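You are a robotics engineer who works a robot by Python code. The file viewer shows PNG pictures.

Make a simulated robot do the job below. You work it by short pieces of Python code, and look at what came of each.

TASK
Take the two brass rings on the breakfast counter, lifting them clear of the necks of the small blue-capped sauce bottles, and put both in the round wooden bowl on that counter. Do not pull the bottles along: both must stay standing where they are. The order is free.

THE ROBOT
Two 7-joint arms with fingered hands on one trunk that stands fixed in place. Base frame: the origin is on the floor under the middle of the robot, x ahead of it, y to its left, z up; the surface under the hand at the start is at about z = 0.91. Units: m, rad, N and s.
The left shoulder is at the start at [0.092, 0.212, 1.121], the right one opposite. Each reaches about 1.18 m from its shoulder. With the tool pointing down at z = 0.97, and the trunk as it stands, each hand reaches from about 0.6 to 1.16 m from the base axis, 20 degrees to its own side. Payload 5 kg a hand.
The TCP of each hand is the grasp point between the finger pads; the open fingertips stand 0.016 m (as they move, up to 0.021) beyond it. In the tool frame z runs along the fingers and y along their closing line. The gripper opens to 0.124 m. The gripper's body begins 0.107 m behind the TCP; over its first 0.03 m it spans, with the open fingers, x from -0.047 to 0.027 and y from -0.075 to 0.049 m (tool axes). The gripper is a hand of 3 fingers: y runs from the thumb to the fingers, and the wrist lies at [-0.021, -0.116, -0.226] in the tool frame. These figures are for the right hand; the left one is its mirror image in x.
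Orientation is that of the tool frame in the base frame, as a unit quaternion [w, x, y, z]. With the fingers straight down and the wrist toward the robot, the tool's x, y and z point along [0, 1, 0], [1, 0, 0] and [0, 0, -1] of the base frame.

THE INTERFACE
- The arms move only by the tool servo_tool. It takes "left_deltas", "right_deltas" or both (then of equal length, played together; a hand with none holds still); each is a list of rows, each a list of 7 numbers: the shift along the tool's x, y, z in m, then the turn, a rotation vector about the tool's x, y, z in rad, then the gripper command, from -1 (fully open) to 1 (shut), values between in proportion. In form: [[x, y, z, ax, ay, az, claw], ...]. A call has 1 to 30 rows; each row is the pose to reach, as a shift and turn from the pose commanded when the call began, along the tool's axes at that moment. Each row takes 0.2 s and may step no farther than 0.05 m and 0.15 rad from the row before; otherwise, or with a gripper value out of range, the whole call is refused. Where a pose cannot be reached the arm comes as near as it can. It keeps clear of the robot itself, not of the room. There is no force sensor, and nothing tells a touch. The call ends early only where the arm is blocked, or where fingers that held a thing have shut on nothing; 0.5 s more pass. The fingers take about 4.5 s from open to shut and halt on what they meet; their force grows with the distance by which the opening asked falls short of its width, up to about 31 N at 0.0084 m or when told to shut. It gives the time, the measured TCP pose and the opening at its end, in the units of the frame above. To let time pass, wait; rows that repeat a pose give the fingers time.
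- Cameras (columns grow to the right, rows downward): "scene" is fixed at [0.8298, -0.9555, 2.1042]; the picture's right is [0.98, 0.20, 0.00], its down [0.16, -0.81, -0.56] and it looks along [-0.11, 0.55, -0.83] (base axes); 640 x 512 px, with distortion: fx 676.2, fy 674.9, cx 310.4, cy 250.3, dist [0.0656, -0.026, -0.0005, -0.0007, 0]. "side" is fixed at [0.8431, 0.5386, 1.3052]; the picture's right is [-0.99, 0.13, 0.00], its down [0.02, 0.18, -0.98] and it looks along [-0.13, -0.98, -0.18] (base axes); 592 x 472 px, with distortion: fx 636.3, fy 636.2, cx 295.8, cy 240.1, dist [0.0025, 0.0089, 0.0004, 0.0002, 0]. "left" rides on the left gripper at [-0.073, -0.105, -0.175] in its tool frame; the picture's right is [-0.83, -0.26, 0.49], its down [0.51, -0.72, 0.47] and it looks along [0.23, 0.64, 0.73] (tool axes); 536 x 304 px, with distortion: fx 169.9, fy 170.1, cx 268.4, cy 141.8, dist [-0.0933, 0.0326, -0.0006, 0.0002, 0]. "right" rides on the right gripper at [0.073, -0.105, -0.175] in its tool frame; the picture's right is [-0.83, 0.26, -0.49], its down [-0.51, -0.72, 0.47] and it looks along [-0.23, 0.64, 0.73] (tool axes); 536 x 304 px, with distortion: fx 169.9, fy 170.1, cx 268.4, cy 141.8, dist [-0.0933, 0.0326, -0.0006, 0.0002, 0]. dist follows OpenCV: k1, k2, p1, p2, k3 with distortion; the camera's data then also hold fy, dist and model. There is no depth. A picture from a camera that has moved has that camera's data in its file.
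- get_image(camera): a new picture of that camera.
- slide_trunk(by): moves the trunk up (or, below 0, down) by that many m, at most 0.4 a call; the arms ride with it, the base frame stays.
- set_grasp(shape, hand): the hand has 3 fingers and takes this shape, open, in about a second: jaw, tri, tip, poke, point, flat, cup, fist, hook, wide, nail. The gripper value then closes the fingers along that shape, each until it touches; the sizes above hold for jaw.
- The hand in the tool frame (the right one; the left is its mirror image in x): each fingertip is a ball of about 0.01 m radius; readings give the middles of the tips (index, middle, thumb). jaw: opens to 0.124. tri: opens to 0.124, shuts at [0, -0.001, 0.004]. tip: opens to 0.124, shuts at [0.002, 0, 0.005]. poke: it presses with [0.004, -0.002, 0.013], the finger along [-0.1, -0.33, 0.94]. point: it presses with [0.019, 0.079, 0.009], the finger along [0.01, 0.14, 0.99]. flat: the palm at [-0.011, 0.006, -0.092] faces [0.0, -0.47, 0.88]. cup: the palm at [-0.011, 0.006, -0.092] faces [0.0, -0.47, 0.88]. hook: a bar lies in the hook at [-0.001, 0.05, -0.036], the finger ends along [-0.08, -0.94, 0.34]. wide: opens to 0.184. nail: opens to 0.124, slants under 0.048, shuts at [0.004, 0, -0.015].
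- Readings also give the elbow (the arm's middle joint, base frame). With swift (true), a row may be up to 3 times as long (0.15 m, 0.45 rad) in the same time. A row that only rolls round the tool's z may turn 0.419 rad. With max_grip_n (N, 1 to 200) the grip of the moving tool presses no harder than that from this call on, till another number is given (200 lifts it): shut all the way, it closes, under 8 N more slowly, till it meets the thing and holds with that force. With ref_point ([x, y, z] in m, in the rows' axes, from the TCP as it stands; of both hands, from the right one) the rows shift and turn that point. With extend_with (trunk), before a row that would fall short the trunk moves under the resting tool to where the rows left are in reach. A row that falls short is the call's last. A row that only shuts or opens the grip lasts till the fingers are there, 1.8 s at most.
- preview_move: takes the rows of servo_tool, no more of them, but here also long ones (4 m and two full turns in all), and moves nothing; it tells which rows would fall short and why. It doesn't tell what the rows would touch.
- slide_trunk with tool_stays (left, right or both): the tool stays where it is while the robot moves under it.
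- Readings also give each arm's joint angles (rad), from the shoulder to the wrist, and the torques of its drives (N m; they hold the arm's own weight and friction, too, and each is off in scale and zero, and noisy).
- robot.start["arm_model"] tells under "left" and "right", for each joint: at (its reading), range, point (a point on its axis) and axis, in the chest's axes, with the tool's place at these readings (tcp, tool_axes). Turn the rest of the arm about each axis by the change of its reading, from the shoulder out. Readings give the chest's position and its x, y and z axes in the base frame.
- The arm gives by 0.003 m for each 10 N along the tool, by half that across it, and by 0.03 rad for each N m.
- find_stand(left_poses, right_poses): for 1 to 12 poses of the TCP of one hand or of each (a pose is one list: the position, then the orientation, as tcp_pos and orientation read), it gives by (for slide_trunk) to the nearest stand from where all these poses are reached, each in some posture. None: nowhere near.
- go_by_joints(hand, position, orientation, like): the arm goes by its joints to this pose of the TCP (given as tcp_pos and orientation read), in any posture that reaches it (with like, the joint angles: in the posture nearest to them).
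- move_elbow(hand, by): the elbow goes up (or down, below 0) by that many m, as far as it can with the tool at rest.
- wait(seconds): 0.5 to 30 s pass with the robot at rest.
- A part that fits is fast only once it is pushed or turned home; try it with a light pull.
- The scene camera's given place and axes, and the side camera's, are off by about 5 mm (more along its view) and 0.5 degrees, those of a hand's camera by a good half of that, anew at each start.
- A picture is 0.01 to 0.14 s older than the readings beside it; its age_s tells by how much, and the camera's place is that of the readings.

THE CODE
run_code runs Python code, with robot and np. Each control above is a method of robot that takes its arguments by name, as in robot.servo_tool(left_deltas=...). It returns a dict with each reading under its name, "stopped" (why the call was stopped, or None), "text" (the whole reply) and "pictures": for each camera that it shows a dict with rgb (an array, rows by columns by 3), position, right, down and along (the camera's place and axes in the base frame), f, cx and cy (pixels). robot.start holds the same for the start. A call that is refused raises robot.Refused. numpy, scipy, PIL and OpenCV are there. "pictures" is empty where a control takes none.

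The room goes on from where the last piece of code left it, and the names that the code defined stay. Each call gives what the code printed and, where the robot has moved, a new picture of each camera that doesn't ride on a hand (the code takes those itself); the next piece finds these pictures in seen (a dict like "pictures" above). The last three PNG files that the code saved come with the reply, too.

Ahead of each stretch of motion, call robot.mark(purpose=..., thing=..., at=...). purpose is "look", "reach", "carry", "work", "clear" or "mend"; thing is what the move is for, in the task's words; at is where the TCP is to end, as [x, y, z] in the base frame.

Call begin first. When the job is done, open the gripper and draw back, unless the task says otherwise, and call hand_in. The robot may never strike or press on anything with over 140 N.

Request:
begin()

```text
The code runs in /workdir/runs/start0.
t: 0.0
left_tcp_pos: [0.8582, 0.0223, 1.3091]
left_orientation: [0.001, 0.707, 0.708, 0.0]
left_width: 0.1237
left_shape: jaw
left_fingertips: [[-0.0089, 0.0709, 0.0034], [0.0163, 0.0708, 0.0048], [0.0005, -0.072, 0.0017]]
left_joint angles: [2.267, 0.157, -0.663, 1.248, 0.71, -2.011, 0.623]
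left_joint torques: [43.83, 1.87, 12.89, 5.82, -1.06, 0.89, -0.29]
left_elbow: [0.5628, 0.2651, 1.1932]
right_tcp_pos: [0.6339, -0.4876, 1.3167]
right_orientation: [0.0, 0.707, 0.707, 0.0]
right_width: 0.1239
right_shape: jaw
right_fingertips: [[0.0086, 0.0709, 0.0043], [-0.0164, 0.0719, 0.0045], [-0.0001, -0.0719, 0.0017]]
right_joint angles: [0.572, 2.063, 0.525, 1.681, 1.934, -1.335, 0.349]
right_joint torques: [18.57, 32.13, 15.25, -7.87, -0.26, 1.2, 0.07]
right_elbow: [0.1284, -0.6249, 1.3622]
trunk travel left (down, up): [-0.312, 0.252]
chest position: [0.075, -0.0005, 1.1341]
chest axes: [[0.8249, -0.0003, -0.5653], [0.0004, 1.0, 0.0], [0.5653, -0.0002, 0.8249]]
at 0 s; pictures: scene, side
```

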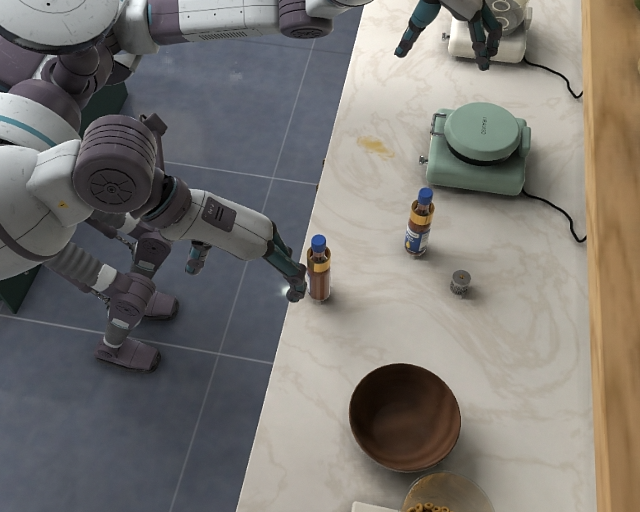

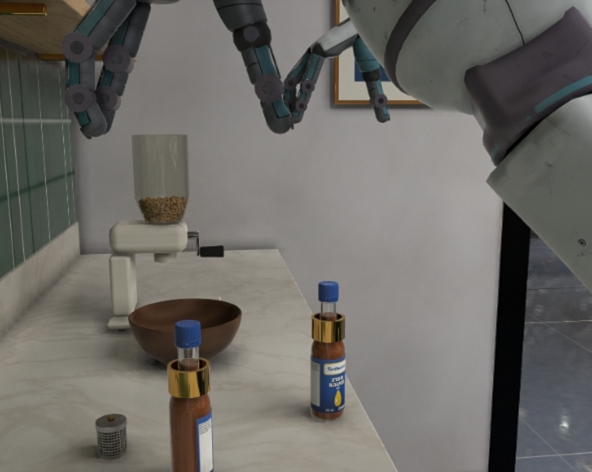

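```python
from PIL import Image
import cv2
S=robot.start
print(S.keys())
for k,p in S['pictures'].items():
    print(k,{a:b for a,b in p.items() if a!='rgb'})
print(S['arm_model'])
def crop(p,box,name,s=6):
    im=Image.fromarray(p['rgb']).crop(box); im=im.resize((im.width*s,im.height*s),Image.BICUBIC); im.save(name)
crop(S['pictures']['scene'],(290,170,490,320),'a.png',6)
crop(S['pictures']['side'],(80,260,380,472),'b.png',4)
```

```text
dict_keys(['stopped', 'text', 't', 'left_tcp_pos', 'left_orientation', 'left_width', 'left_shape', 'left_fingertips', 'left_joint angles', 'left_joint torques', 'left_elbow', 'right_tcp_pos', 'right_orientation', 'right_width', 'right_shape', 'right_fingertips', 'right_joint angles', 'right_joint torques', 'right_elbow', 'trunk travel left (down, up)', 'chest position', 'chest axes', 'pictures', 'arm_model'])
scene {'position': array([ 0.8298, -0.9555,  2.1042]), 'right': array([0.9806, 0.1958, 0.    ]), 'down': array([ 0.1616, -0.8092, -0.5648]), 'along': array([-0.1106,  0.5539, -0.8252]), 'f': 676.2, 'cx': 310.4, 'cy': 250.3, 'fy': 674.9, 'dist': array([ 0.0656, -0.026 , -0.0005, -0.0007,  0.    ]), 'model': 'radial', 'age_s': 0.114}
right {'position': array([ 0.5284, -0.4123,  1.4902]), 'right': array([ 0.2609, -0.8308,  0.4917]), 'down': array([-0.7223, -0.5059, -0.4716]), 'along': array([ 0.6405, -0.2321, -0.732 ]), 'f': 169.9, 'cx': 268.4, 'cy': 141.8, 'fy': 170.1, 'dist': array([-0.0933,  0.0326, -0.0006,  0.0002,  0.    ]), 'model': 'radial', 'age_s': 0.132}
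left {'position': array([ 0.7556, -0.0507,  1.4831]), 'right': array([-0.2625, -0.8305, -0.4913]), 'down': array([-0.7205,  0.5074, -0.4726]), 'along': array([ 0.6418,  0.23  , -0.7316]), 'f': 169.9, 'cx': 268.4, 'cy': 141.8, 'fy': 170.1, 'dist': array([-0.0933,  0.0326, -0.0006,  0.0002,  0.    ]), 'model': 'radial', 'age_s': 0.121}
side {'position': array([0.8431, 0.5386, 1.3052]), 'right': array([-0.9915,  0.1304,  0.    ]), 'down': array([ 0.0233,  0.1771, -0.9839]), 'along': array([-0.1283, -0.9755, -0.1786]), 'f': 636.3, 'cx': 295.8, 'cy': 240.1, 'fy': 636.2, 'dist': array([0.0025, 0.0089, 0.0004, 0.0002, 0.    ]), 'model': 'radial', 'age_s': 0.118}
{'left': {'at': [2.26701, 0.15795, -0.66392, 1.24826, 0.71035, -2.0101, 0.62238], 'range': [[-1.15192, 2.96706], [-0.40143, 2.56563], [-2.56563, 2.56563], [0.03491, 2.51327], [-2.86234, 2.86234], [-2.00713, 2.00713], [-3.00197, 3.00197]], 'point': [[0.02, 0.1279, 0.0], [0.02, 0.2117, 0.0], [0.1287, 0.2343, 0.0909], [0.367, 0.2651, 0.3269], [0.3739, 0.2029, 0.4586], [0.3233, 0.0445, 0.7087], [0.3755, 0.0445, 0.6912]], 'axis': [[0.0, -1.0, 0.0], [-0.6414, 0.0, 0.7672], [-0.7577, -0.1572, -0.6334], [0.4902, -0.7778, -0.3933], [0.1684, 0.5273, -0.8328], [-0.186, -0.8127, -0.5522], [-0.9477, 0.0001, 0.3191]], 'slides': [False, False, False, False, False, False, False], 'tcp': [0.5463, 0.0231, 0.588], 'tool_axes': [[0.0, 1.0, -0.0004], [0.8252, 0.0002, 0.5648], [0.5648, -0.0003, -0.8252]]}, 'right': {'at': [0.57282, 2.06368, 0.52604, 1.6804, 1.93452, -1.335, 0.34941], 'range': [[-1.15192, 2.96706], [-0.40143, 2.56563], [-2.56563, 2.56563], [0.03491, 2.51327], [-2.86234, 2.86234], [-2.00713, 2.00713], [-3.00197, 3.00197]], 'point': [[0.02, -0.128, 0.0], [0.02, -0.2117, 0.0], [-0.0168, -0.3382, 0.0571], [-0.0852, -0.6247, 0.2204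], [-0.0201, -0.6082, 0.3498], [0.1337, -0.5084, 0.5876], [0.1858, -0.5084, 0.5701]], 'axis': [[0.0, -1.0, 0.0], [-0.8404, 0.0, -0.542], [-0.2564, -0.881, 0.3976], [-0.8349, 0.4092, 0.3681], [0.5121, 0.3325, 0.792], [0.1086, -0.9397, 0.3243], [0.9481, -0.0002, -0.318]], 'slides': [False, False, False, False, False, False, False], 'tcp': [0.3568, -0.4871, 0.4672], 'tool_axes': [[0.0003, 1.0, 0.0003], [0.8245, -0.0004, 0.5658], [0.5658, 0.0001, -0.8245]]}}
at 0 s; pictures: a.png, b.png
```

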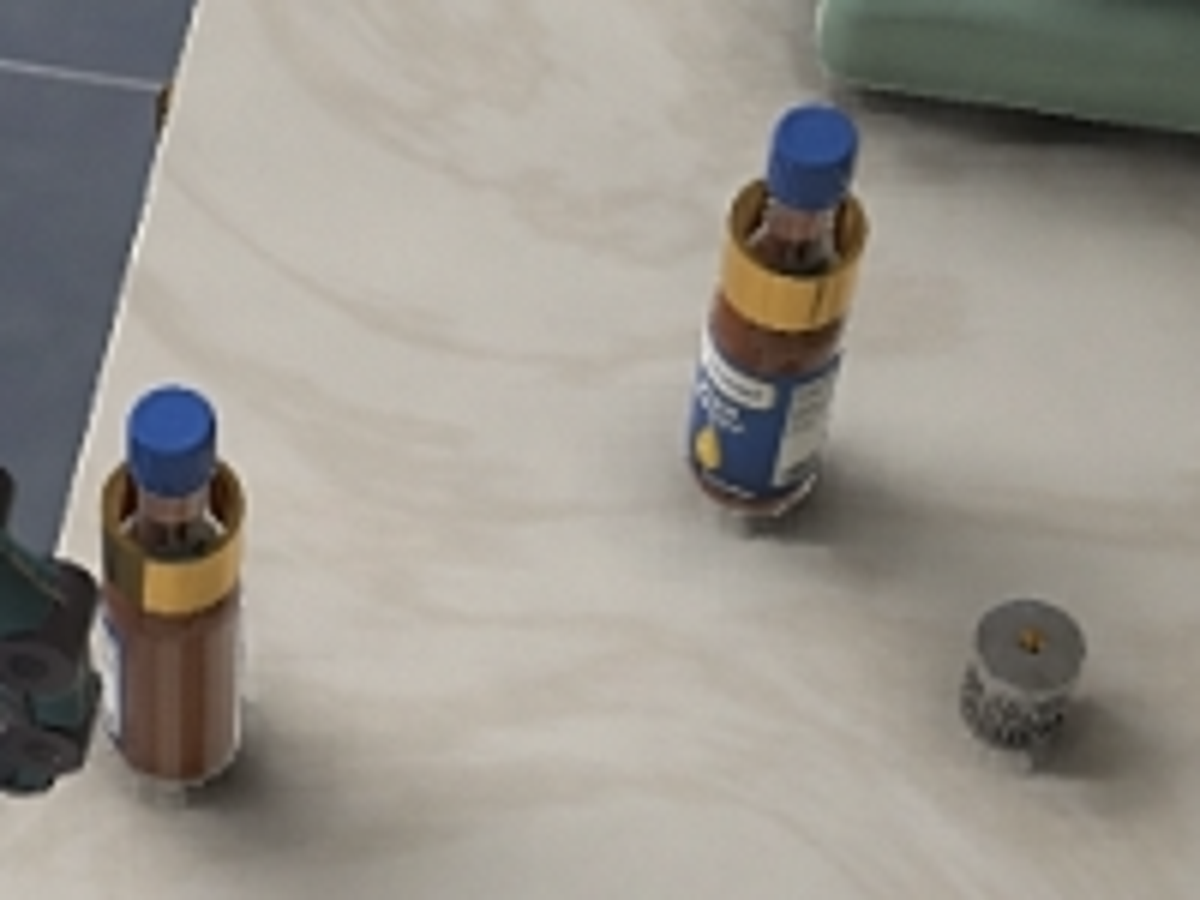

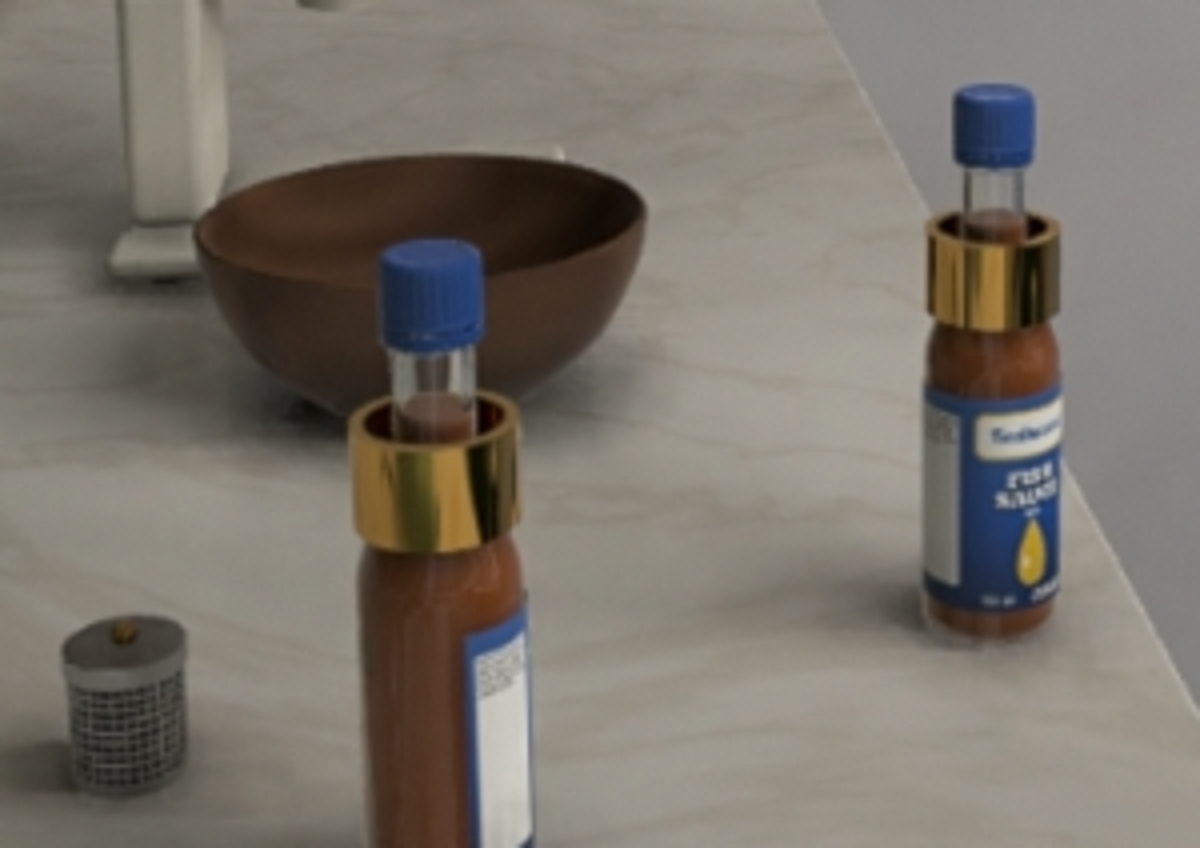

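```python
def Kd(p): return np.array([[p['f'],0,p['cx']],[0,p['fy'],p['cy']],[0,0,1.]]),np.array(p['dist'],float)
def Rc(p): return np.array([p['right'],p['down'],p['along']],float)
def ray(p,uv):
    K,d=Kd(p); n=cv2.undistortPointsIter(np.array([[uv]],float),K,d,None,None,(3,100,1e-9))[0,0]
    v=Rc(p).T@np.array([n[0],n[1],1]); return np.array(p['position'],float),v/np.linalg.norm(v)
def proj(p,X):
    X=np.atleast_2d(X).astype(float); K,d=Kd(p)
    Xc=(X-p['position'])@Rc(p).T
    return cv2.projectPoints(Xc,np.zeros(3),np.zeros(3),K,d)[0][:,0]
def tri(obs):
    A=np.zeros((3,3));b=np.zeros(3);rs=[]
    for p,uv in obs:
        o,v=ray(p,uv);M=np.eye(3)-np.outer(v,v);A+=M;b+=M@o;rs.append((o,M))
    X=np.linalg.solve(A,b); return X,[float(np.linalg.norm(M@(X-o))) for o,M in rs]
def onz(p,uv,z):
    o,v=ray(p,uv); return o+v*(z-o[2])/v[2]
np.set_printoptions(precision=4,suppress=True)
sc=S['pictures']['scene'];sd=S['pictures']['side']
a=lambda x,y:(290+x/6-.5,170+y/6-.5)
b=lambda x,y:(80+x/4-.5,260+y/4-.5)
print('A captop',tri([(sc,a(172,415)),(sd,b(994,92))]))
print('B captop',tri([(sc,a(816,133)),(sd,b(431,253))]))
print('A ringtop',tri([(sc,a(174,505)),(sd,b(994,226))]))
print('B ringtop',tri([(sc,a(798,226)),(sd,b(435,418))]))
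print('tea',tri([(sc,a(1031,639)),(sd,b(124,630))]))
print('A base',tri([(sc,a(176,735)),(sd,b(988,625))]))
for k in ['left','right']:
    crop(S['pictures'][k],(0,0,536,304),k+'.png',3)
crop(sc,(320,340,520,512),'a.png',5)
```

```text
A captop (array([ 0.7005, -0.254 ,  1.1023]), [0.0038926402536171635, 0.0038926402536172584])
B captop (array([ 0.8781, -0.1077,  1.1024]), [0.005893127422643925, 0.005893127422643936])
A ringtop (array([ 0.7008, -0.2555,  1.0564]), [0.004936485666410325, 0.004936485666410311])
B ringtop (array([ 0.8786, -0.1092,  1.0566]), [0.006087384856027521, 0.006087384856027235])
tea (array([ 0.9764, -0.1932,  0.9632]), [0.006781177551988815, 0.006781177551988741])
A base (array([ 0.7023, -0.2552,  0.9164]), [0.0054884409640773586, 0.005488440964077343])
at 0 s; pictures: left.png, right.png, a.png
```

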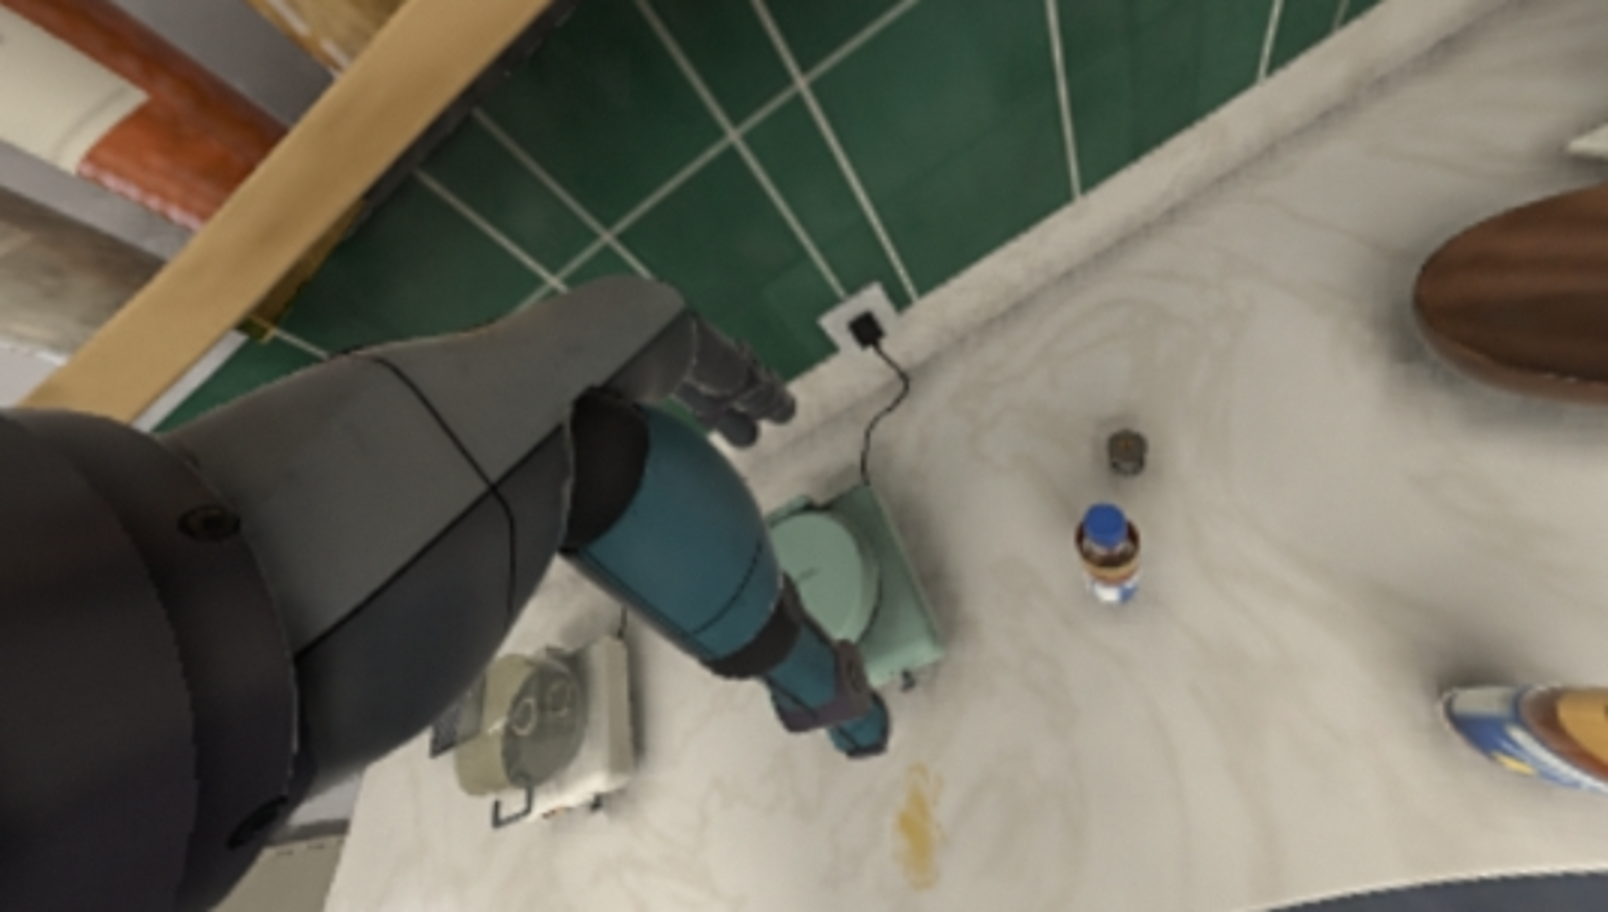

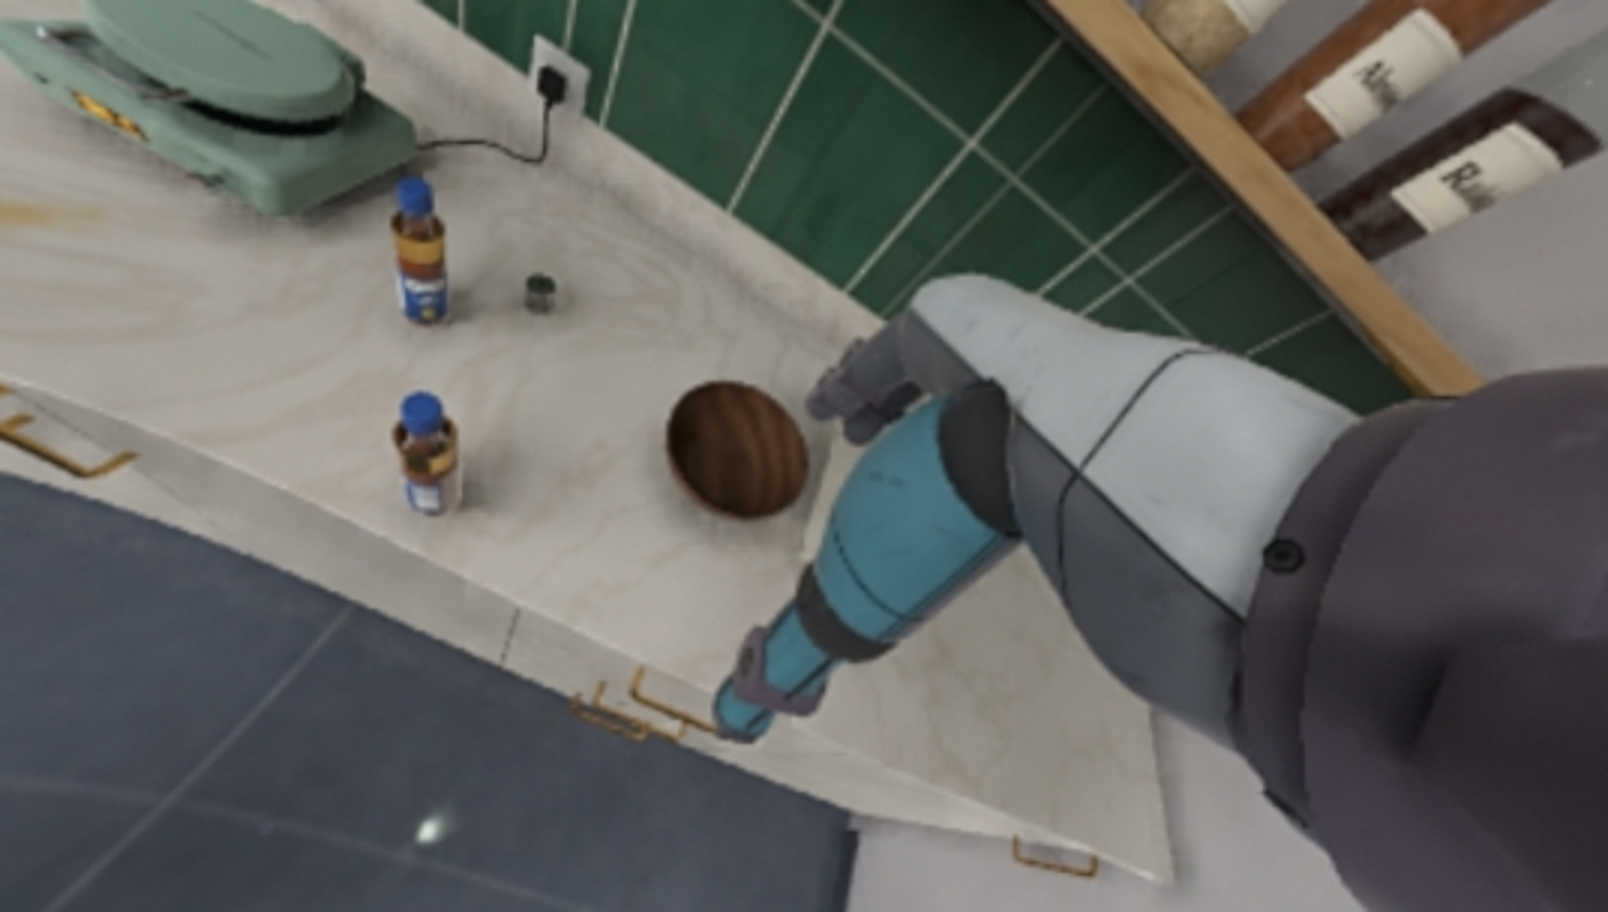

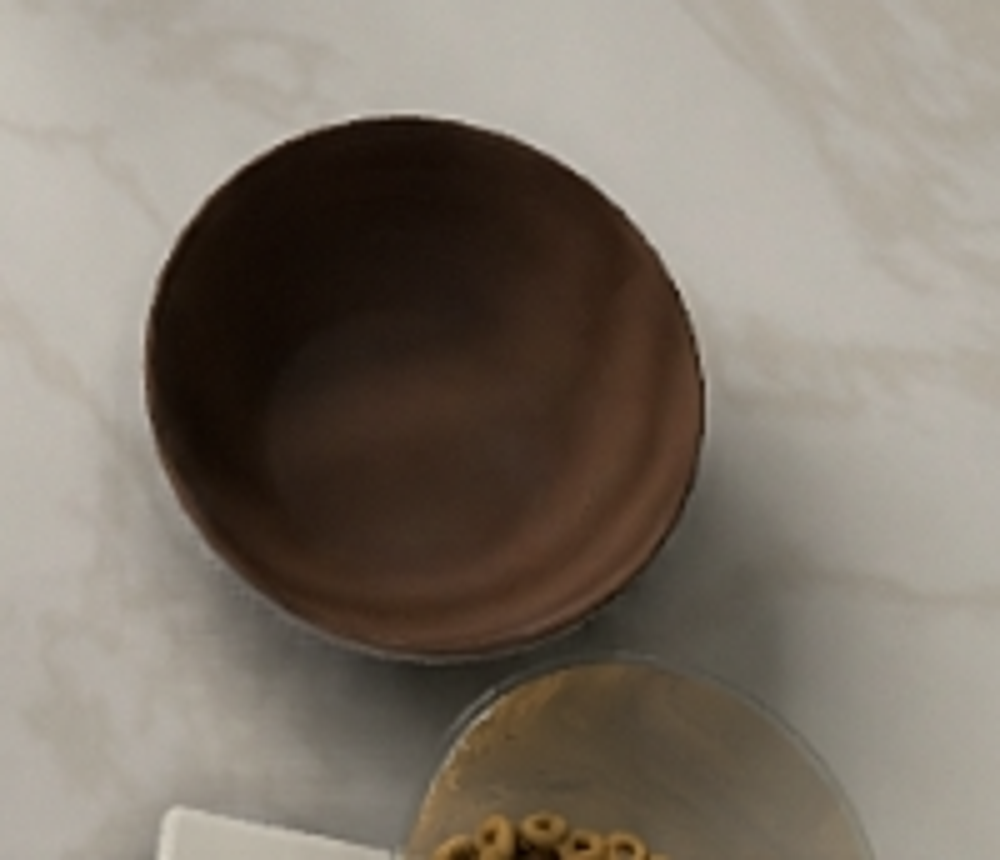

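```python
L0=S['pictures']['left'];R0=S['pictures']['right']
crop(R0,(110,45,210,180),'a.png',8)
crop(L0,(340,130,400,210),'b.png',10)
crop(sd,(80,120,280,380),'c.png',4)
```

```text
at 0 s; pictures: a.png, b.png, c.png
```

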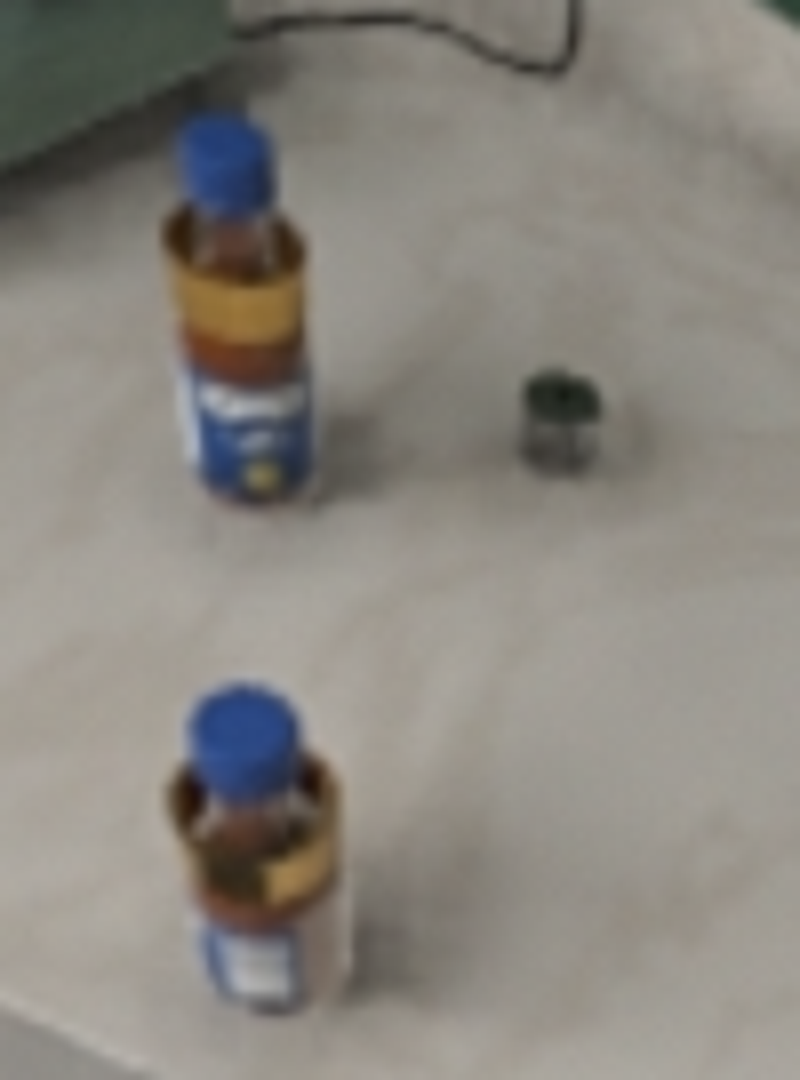

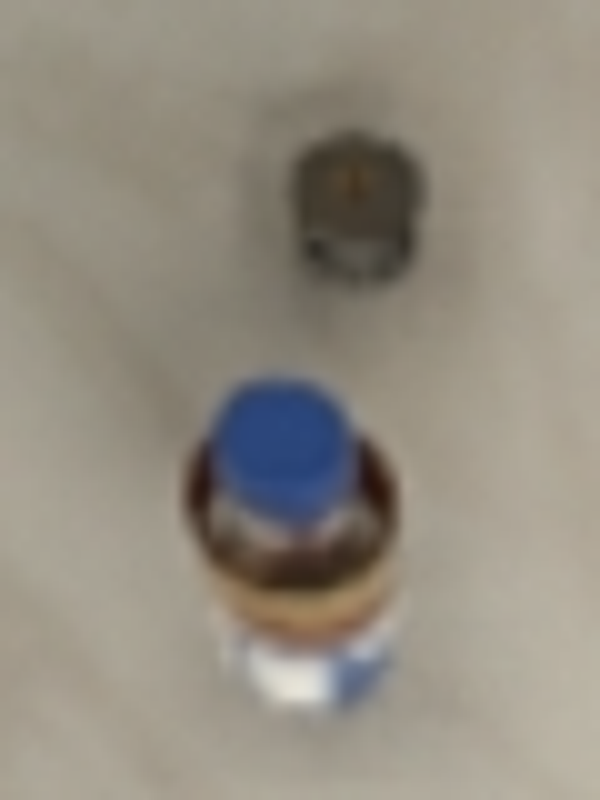

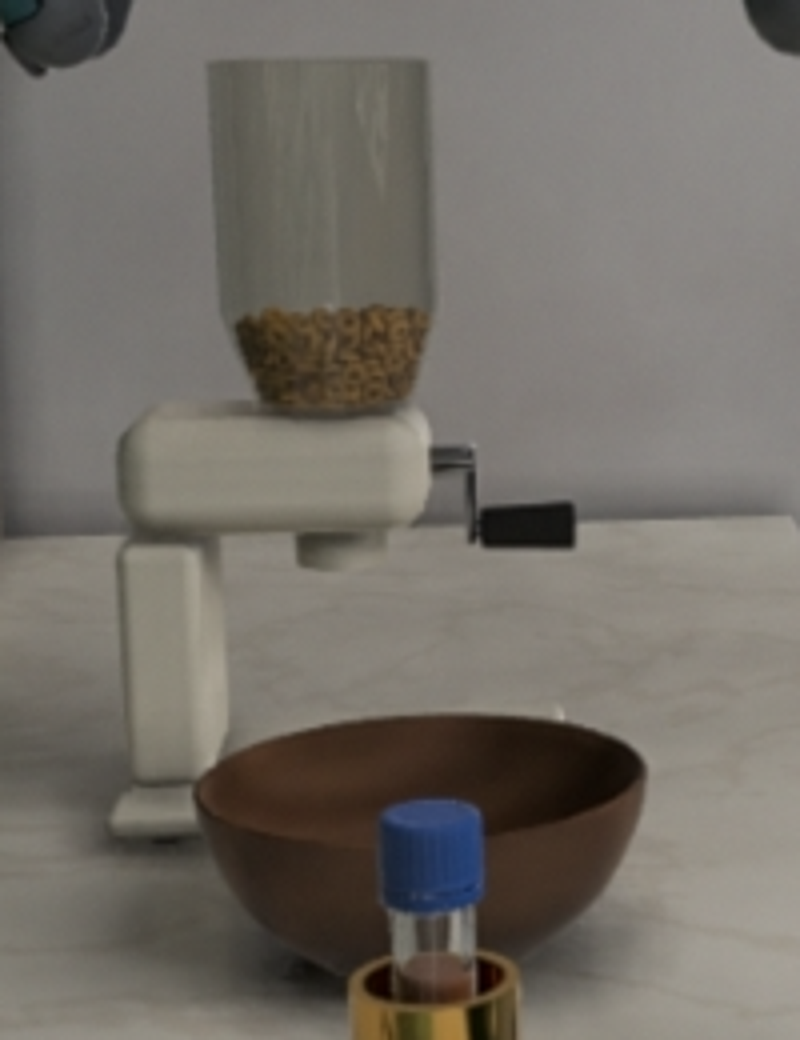

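```python
from scipy.spatial.transform import Rotation as Rot
from scipy.optimize import least_squares
from PIL import ImageDraw
def q2R(q): return Rot.from_quat([q[1],q[2],q[3],q[0]]).as_matrix()
def R2q(R):
    x,y,z,w=Rot.from_matrix(R).as_quat(); return [w,x,y,z]
def tips(r,h): return np.array(r[h+'_tcp_pos'])+np.array(r[h+'_fingertips'])@q2R(r[h+'_orientation']).T
def overlay(p,box,name,s,balls=(),curves=()):
    im=Image.fromarray(p['rgb']).crop(box); im=im.resize((im.width*s,im.height*s),Image.BICUBIC); d=ImageDraw.Draw(im)
    f=lambda uv:((uv[0]+.5-box[0])*s,(uv[1]+.5-box[1])*s)
    for X,r in balls:
        u,v=f(proj(p,X)[0]); rr=r*p['f']/((X-p['position'])@p['along'])*s
        d.ellipse([u-rr,v-rr,u+rr,v+rr],outline=(255,0,0)); d.point([u,v],fill=(255,255,0))
    for C in curves:
        d.line([f(x) for x in proj(p,C)],fill=(0,255,0))
    im.save(name)
T=[(x,0.01) for h in ['left','right'] for x in tips(S,h)]
overlay(sd,(50,40,410,150),'a.png',4,T)
overlay(sc,(170,220,330,320),'b.png',7,T)
overlay(sc,(380,0,520,90),'c.png',7,T)
r_=lambda x,y:(110+x/8-.5,45+y/8-.5)
l_=lambda x,y:(340+x/10-.5,130+y/10-.5)
print(tri([(R0,r_(225,146)),(L0,l_(282,432))]))
print(tri([(R0,r_(225,146)),(L0,l_(282,432)),(sc,a(816,133)),(sd,b(431,253))]))
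print(tri([(R0,r_(244,724)),(sc,a(172,415)),(sd,b(994,92))]))
print(tri([(R0,r_(562,388)),(L0,l_(352,180)),(sc,a(1031,639)),(sd,b(124,630))]))
```

```text
(array([ 0.8729, -0.1098,  1.0975]), [0.003046849378796085, 0.0030468493787963323])
(array([ 0.8754, -0.109 ,  1.1001]), [0.0061382804972933075, 0.0021446004425483755, 0.009034511461677662, 0.0035014480647940134])
(array([ 0.6979, -0.2536,  1.1005]), [0.005112844340568936, 0.006116234187355511, 0.002895556946257425])
(array([ 0.9741, -0.1905,  0.962 ]), [0.0060278639322368915, 0.0017307635711621453, 0.009244084987173962, 0.00493440691372498])
at 0 s; pictures: a.png, b.png, c.png
```

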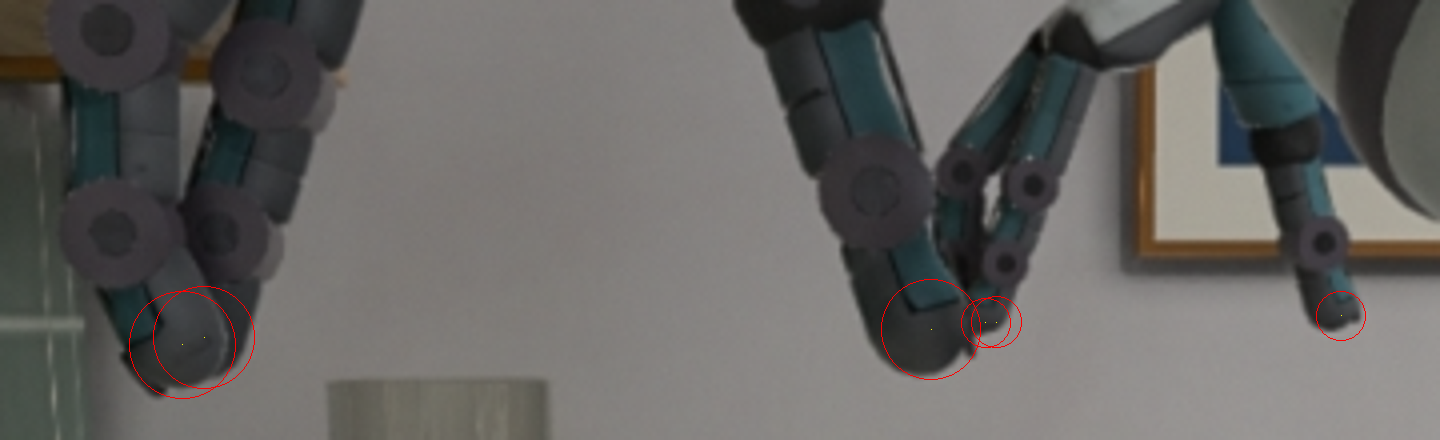

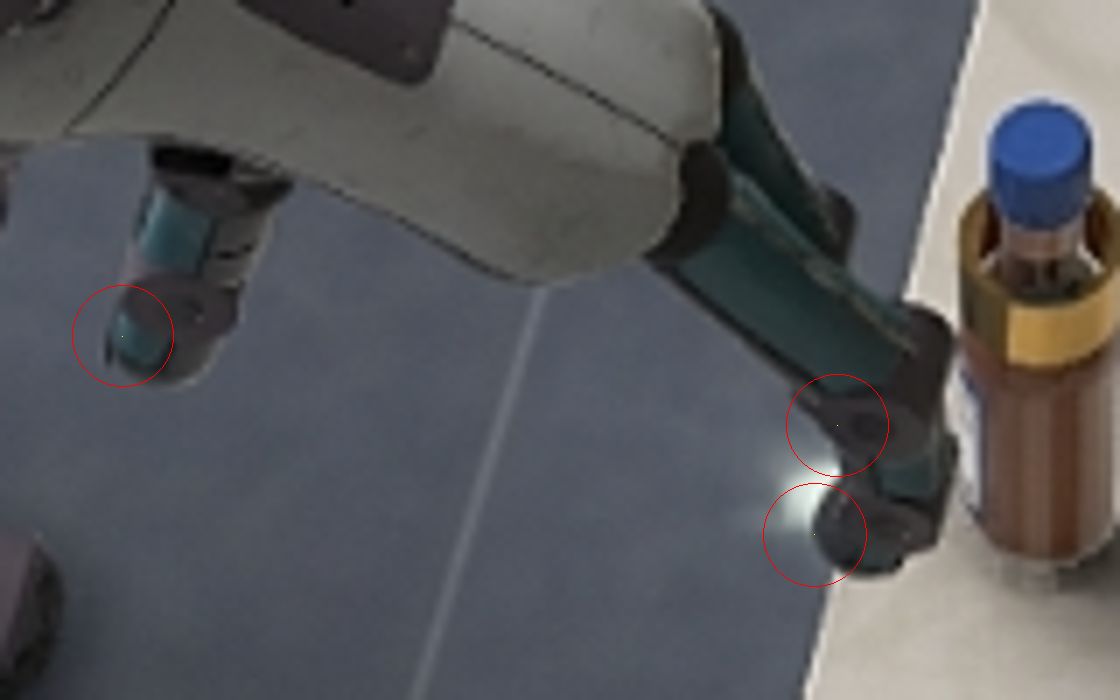

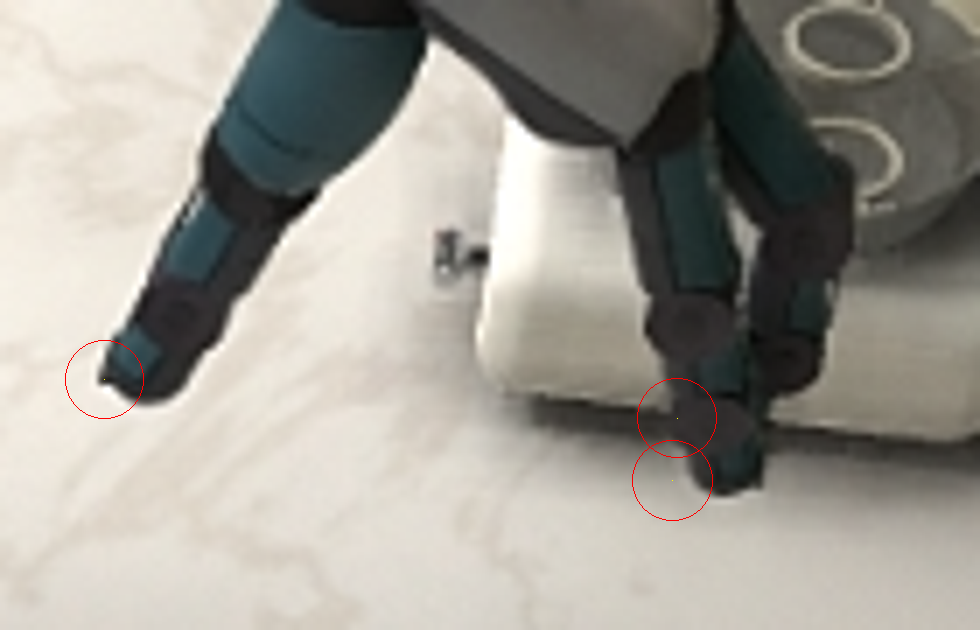

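```python
def bx(box,s): return lambda x,y:(box[0]+x/s-.5,box[1]+y/s-.5)
tl=tips(S,'left');tr=tips(S,'right')
f1=bx((50,40),4);f2=bx((170,220),7);f3=bx((380,0),7)
cams=['scene','side','left','right']
known=[('scene',sc,tr[2],f2(168,335)),('scene',sc,tr[1],f2(864,526)),('scene',sc,tl[2],f3(150,367)),('scene',sc,tl[0],f3(727,458)),
('side',sd,tl[2],f1(921,325)),('side',sd,tr[2],f1(1330,306)),('side',sd,tl[1],f1(173,338)),('side',sd,tr[0],f1(984,311))]
obs=[('scene',sc,'A',a(172,415)),('side',sd,'A',b(994,92)),('right',R0,'A',r_(244,724)),
('scene',sc,'B',a(816,133)),('side',sd,'B',b(431,253)),('right',R0,'B',r_(225,146)),('left',L0,'B',l_(282,432)),
('scene',sc,'T',a(1031,639)),('side',sd,'T',b(124,630)),('right',R0,'T',r_(562,388)),('left',L0,'T',l_(352,180))]
def adj(p,d):
    R=Rc(p); q=dict(p); q['position']=p['position']+R.T@d[:3]; R2=Rot.from_rotvec(d[3:]).as_matrix()@R
    q['right'],q['down'],q['along']=R2; return q
def bundle():
    names=sorted({o[2] for o in obs})
    x0=np.r_[np.zeros(24),np.concatenate([tri([(o[1],o[3]) for o in obs if o[2]==n])[0] for n in names])]
    def res(x):
        D={c:x[6*i:6*i+6] for i,c in enumerate(cams)};P={n:x[24+3*i:27+3*i] for i,n in enumerate(names)}
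        r=[]
        for c,p,X,uv in known: r+=list((proj(adj(p,D[c]),X)[0]-uv)/0.8)
        for c,p,n,uv in obs: r+=list((proj(adj(p,D[c]),P[n])[0]-uv)/0.4)
        for c in cams:
            k=1 if c in('scene','side') else .55
            r+=list(D[c]/(k*np.array([.004,.004,.007,.007,.007,.007])))
        return np.array(r)
    s=least_squares(res,x0);x=s.x
    C=np.sqrt(np.diag(np.linalg.inv(s.jac.T@s.jac)))
    D={c:x[6*i:6*i+6] for i,c in enumerate(cams)};P={n:x[24+3*i:27+3*i] for i,n in enumerate(names)}
    print(np.round(s.fun,1));print(D);print(P);print(C[24:])
    return D,P
D,P=bundle()
sc2=adj(sc,D['scene']);sd2=adj(sd,D['side'])
print('A ringtop',tri([(sc2,a(174,505)),(sd2,b(994,226))]))
print('B ringtop',tri([(sc2,a(798,226)),(sd2,b(435,418))]))
print('A base',tri([(sc2,a(176,735)),(sd2,b(988,625))]))
g=bx((320,340),5);h_=bx((80,120),4)
print('bowl',tri([(sc2,g(425,386)),(sd2,h_(421,783))]))
def circ(c,r,z=None):
    t=np.linspace(0,2*np.pi,60); return np.c_[c[0]+r*np.cos(t),c[1]+r*np.sin(t),np.full(60,c[2] if z is None else z)]
```

```text
[-0.3 -0.6 -0.1  0.8  0.4 -0.8 -0.1  0.5 -0.4 -0.7 -0.2 -0.2  0.4  0.7
  0.4  0.5  0.6 -0.1  0.4 -0.1  0.2  0.3 -0.6  1.3 -0.1 -0.  -0.4 -1.4
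 -0.2  0.  -0.  -1.1 -0.5 -0.   0.8  1.7  0.4  0.4 -0.5  0.4  1.1 -0.1
  1.2 -0.4  0.1 -0.1 -0.4  0.6 -0.5 -0.5  0.3  1.  -0.5  0.8 -0.6 -0.5
  0.9  0.4 -0.4  0.6 -0.7 -0.1]
{'scene': array([-0.002 ,  0.0017,  0.0075, -0.0004,  0.0082, -0.0025]), 'side': array([ 0.0002, -0.0003, -0.0029,  0.0044, -0.0034, -0.0037]), 'left': array([ 0.0007,  0.0021, -0.0019,  0.003 , -0.0022, -0.0021]), 'right': array([ 0.0021,  0.0008, -0.0016,  0.0023, -0.0028, -0.0003])}
{'A': array([ 0.6929, -0.2563,  1.0985]), 'B': array([ 0.8708, -0.111 ,  1.0982]), 'T': array([ 0.9689, -0.1928,  0.9591])}
[0.0008 0.0011 0.0009 0.0007 0.0012 0.0009 0.0011 0.0014 0.0014]
A ringtop (array([ 0.693 , -0.2577,  1.0522]), [0.000435270097680323, 0.00043527009768043896])
B ringtop (array([ 0.8714, -0.1111,  1.0524]), [0.00010400155511810831, 0.00010400155511808442])
A base (array([ 0.694 , -0.2566,  0.911 ]), [7.279218075574848e-05, 7.279218075594177e-05])
bowl (array([ 0.8918, -0.513 ,  0.9837]), [0.0003806368614405477, 0.00038063686144080894])
at 0 s; pictures: none, as the robot has not moved
```

```python
A=np.array([.693,-.2568]);B=np.array([.8711,-.111]);BW=np.array([.8918,-.513])
cur=[]
for c in (A,B):
    cur+=[circ(c,.0217,1.0523),circ(c,.0217,1.0245),circ(c,.0133,1.098),circ(c,.018,1.0523)]
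cur+=[circ(BW,.097,.984),circ(BW,.05,.92)]
Dp=tri([(sc2,g(640,880)),(sd2,h_(318,62))]);print(Dp)
cur+=[circ(Dp[0],.056)]
overlay(sd2,(150,270,360,420),'a.png',6,(),cur)
overlay(sc2,(290,170,520,512),'b.png',4,(),cur)
overlay(sd2,(80,120,280,380),'c.png',4,(),cur)
```

```text
(array([ 0.9374, -0.7365,  1.2813]), [0.0010214060834444819, 0.0010214060834444919])
at 0 s; pictures: a.png, b.png, c.png
```

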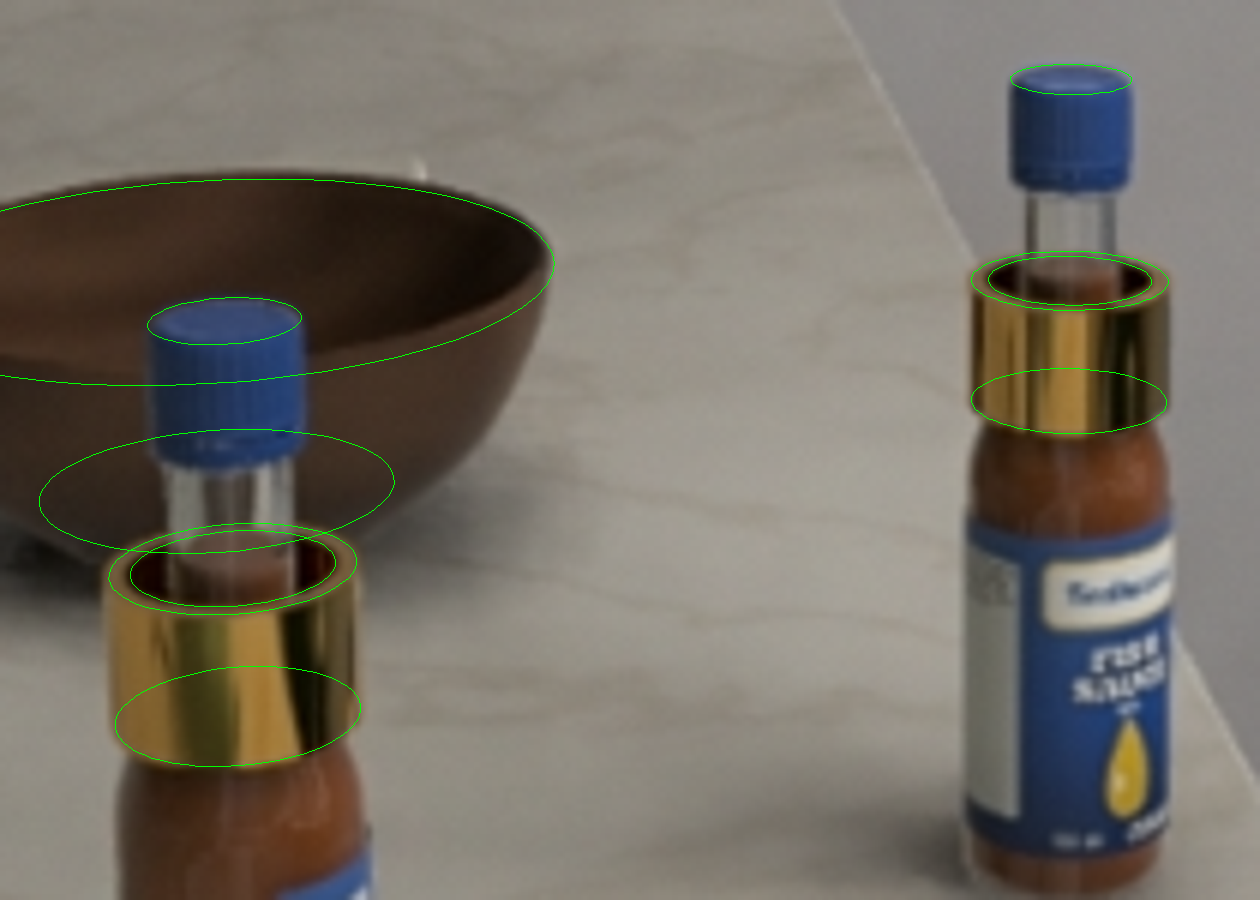

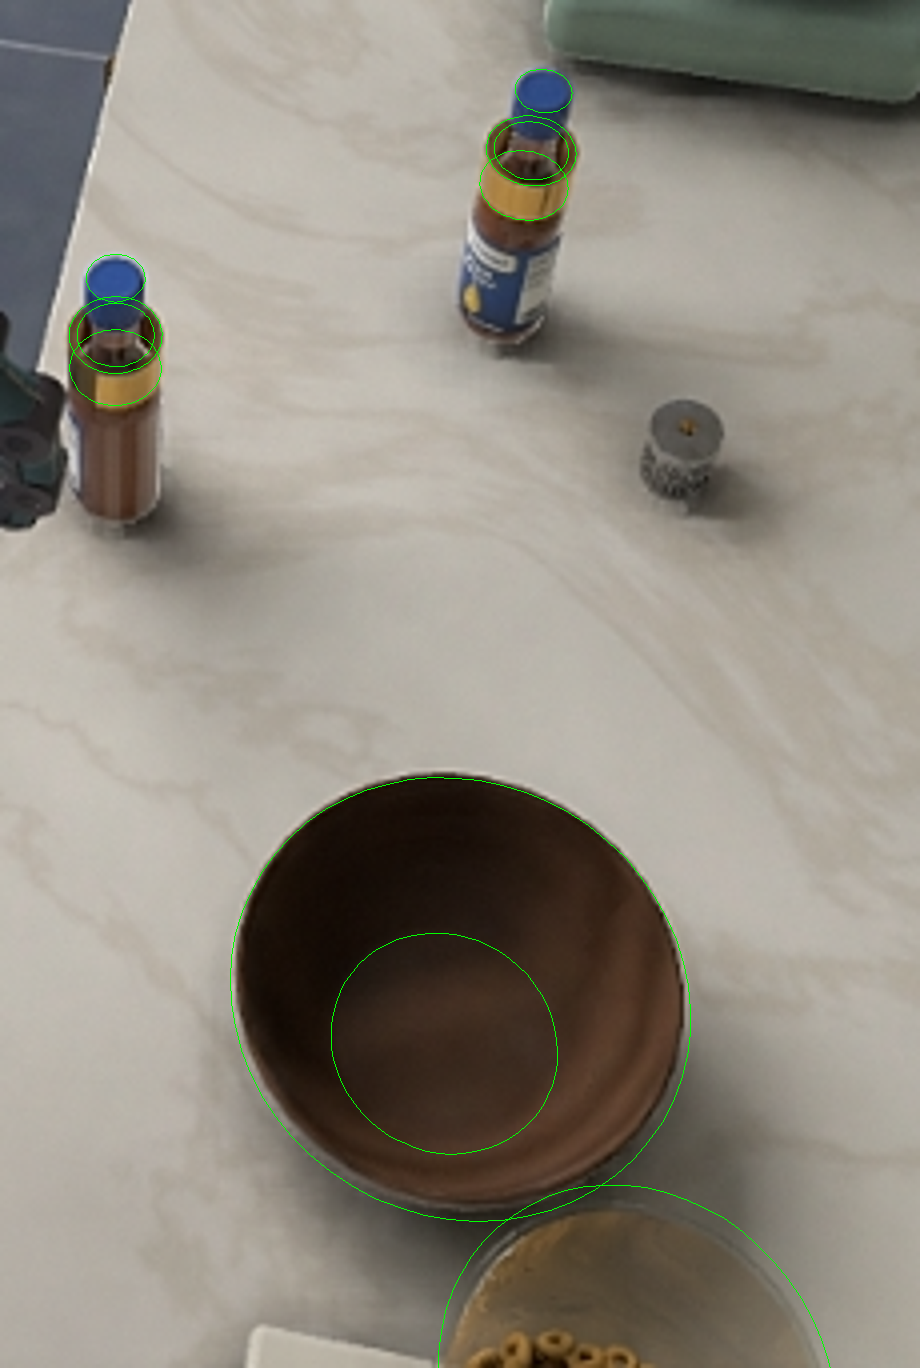

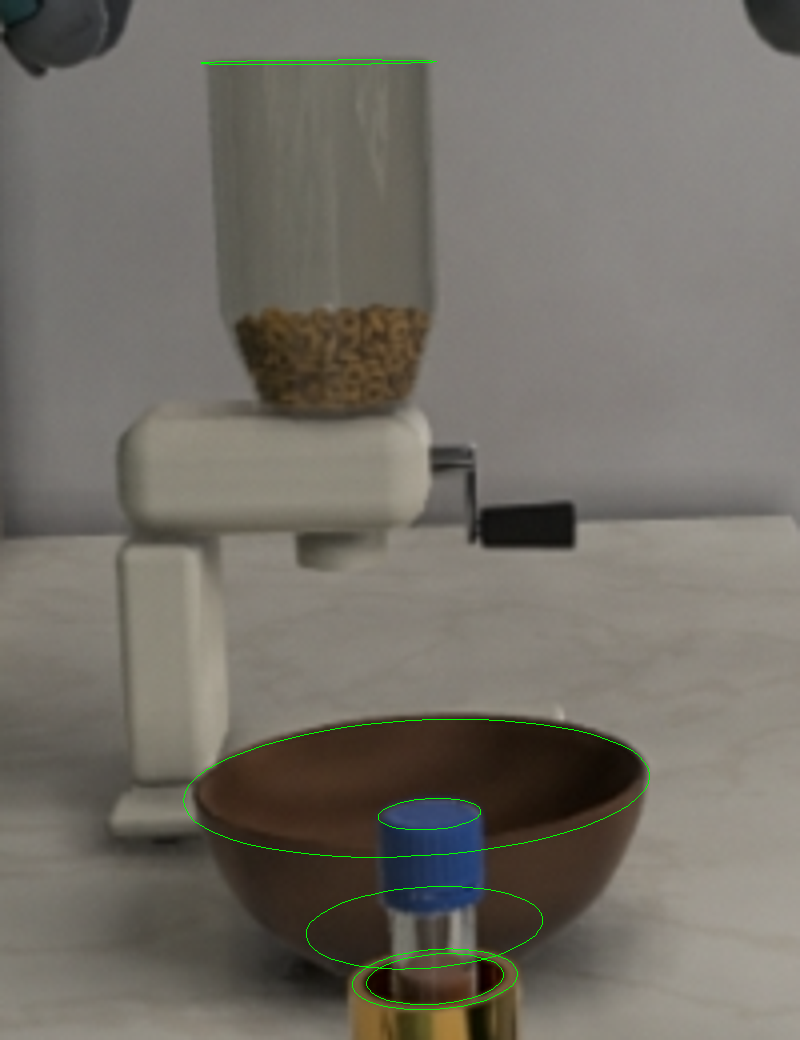

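```python
from scipy.spatial.transform import Slerp
from scipy.special import comb
Rdown=np.array([[0,1,0],[1,0,0],[0,0,-1.]]).T
def Ry(deg): return Rot.from_euler('z',deg,degrees=True).as_matrix()@Rdown
cw=lambda w: float(np.clip(1-2*w/0.124,-1,1))
cmd={'p':np.array(S['right_tcp_pos']),'R':q2R(S['right_orientation'])}
def rows_of(poses,cl):
    out=[]
    for i,(p,R) in enumerate(poses):
        c=cl[i] if hasattr(cl,'__len__') else cl
        out.append([float(v) for v in np.r_[cmd['R'].T@(p-cmd['p']),Rot.from_matrix(cmd['R'].T@R).as_rotvec(),c]])
    return out
def bez(ctrl,m=400):
    C=np.array(ctrl,float);n=len(C)-1;t=np.linspace(0,1,m)[:,None]
    return sum(comb(n,i)*t**i*(1-t)**(n-i)*C[i] for i in range(n+1))
def path(curve,R1,n,rot=(0,1)):
    s=np.r_[0,np.cumsum(np.linalg.norm(np.diff(curve,axis=0),axis=1))];s/=s[-1]
    t=np.arange(1,n+1)/n;u=.5-.5*np.cos(np.pi*t)
    sl=Slerp([0,1],Rot.from_matrix([cmd['R'],R1]))
    w=np.clip((u-rot[0])/(rot[1]-rot[0]),0,1)
    return [(np.array([np.interp(x,s,curve[:,k]) for k in range(3)]),sl(y).as_matrix()) for x,y in zip(u,w)]
def show(r):
    for k in ['stopped','t','right_tcp_pos','right_orientation','right_width','right_fingertips','right_joint angles','right_joint torques','right_elbow','left_tcp_pos','chest position']: print(k,r.get(k))
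def go(poses,cl,**kw):
    global last
    r=robot.servo_tool(right_deltas=rows_of(poses,cl),**kw);last=r
    if r['stopped'] is None: cmd['p'],cmd['R']=poses[-1][0].copy(),poses[-1][1].copy()
    else: print(r['text'])
    show(r);print('cmd',cmd['p']);return r
OFF=np.array([-.0037,.001,0])
def tcp_for(c,z,R): return np.r_[c[:2],z]-R@OFF
BW=np.array([.891,-.511])
route=[(tcp_for(A,1.135,Ry(0)),Ry(0)),(tcp_for(A,1.045,Ry(0)),Ry(0)),(tcp_for(A,1.14,Ry(0)),Ry(0)),(np.r_[BW+[0,-.02],1.06],Ry(0)),(np.r_[BW+[0,-.02],.94],Ry(0)),(np.r_[BW+[0,-.02],1.08],Ry(0)),
(tcp_for(B,1.14,Ry(25)),Ry(25)),(tcp_for(B,1.045,Ry(25)),Ry(25)),(tcp_for(B,1.14,Ry(25)),Ry(25)),(np.r_[BW+[0,.03],1.06],Ry(0)),(np.r_[BW+[0,.03],.94],Ry(0))]
print(robot.preview_move(right_deltas=rows_of(route,0))['text'])
```

```text
every row is in reach
right fingertips at the last pose, as now bent (base frame): [[0.963, -0.472, 0.936], [0.963, -0.497, 0.935], [0.82, -0.48, 0.938]]
at 0 s; pictures: scene, side
```

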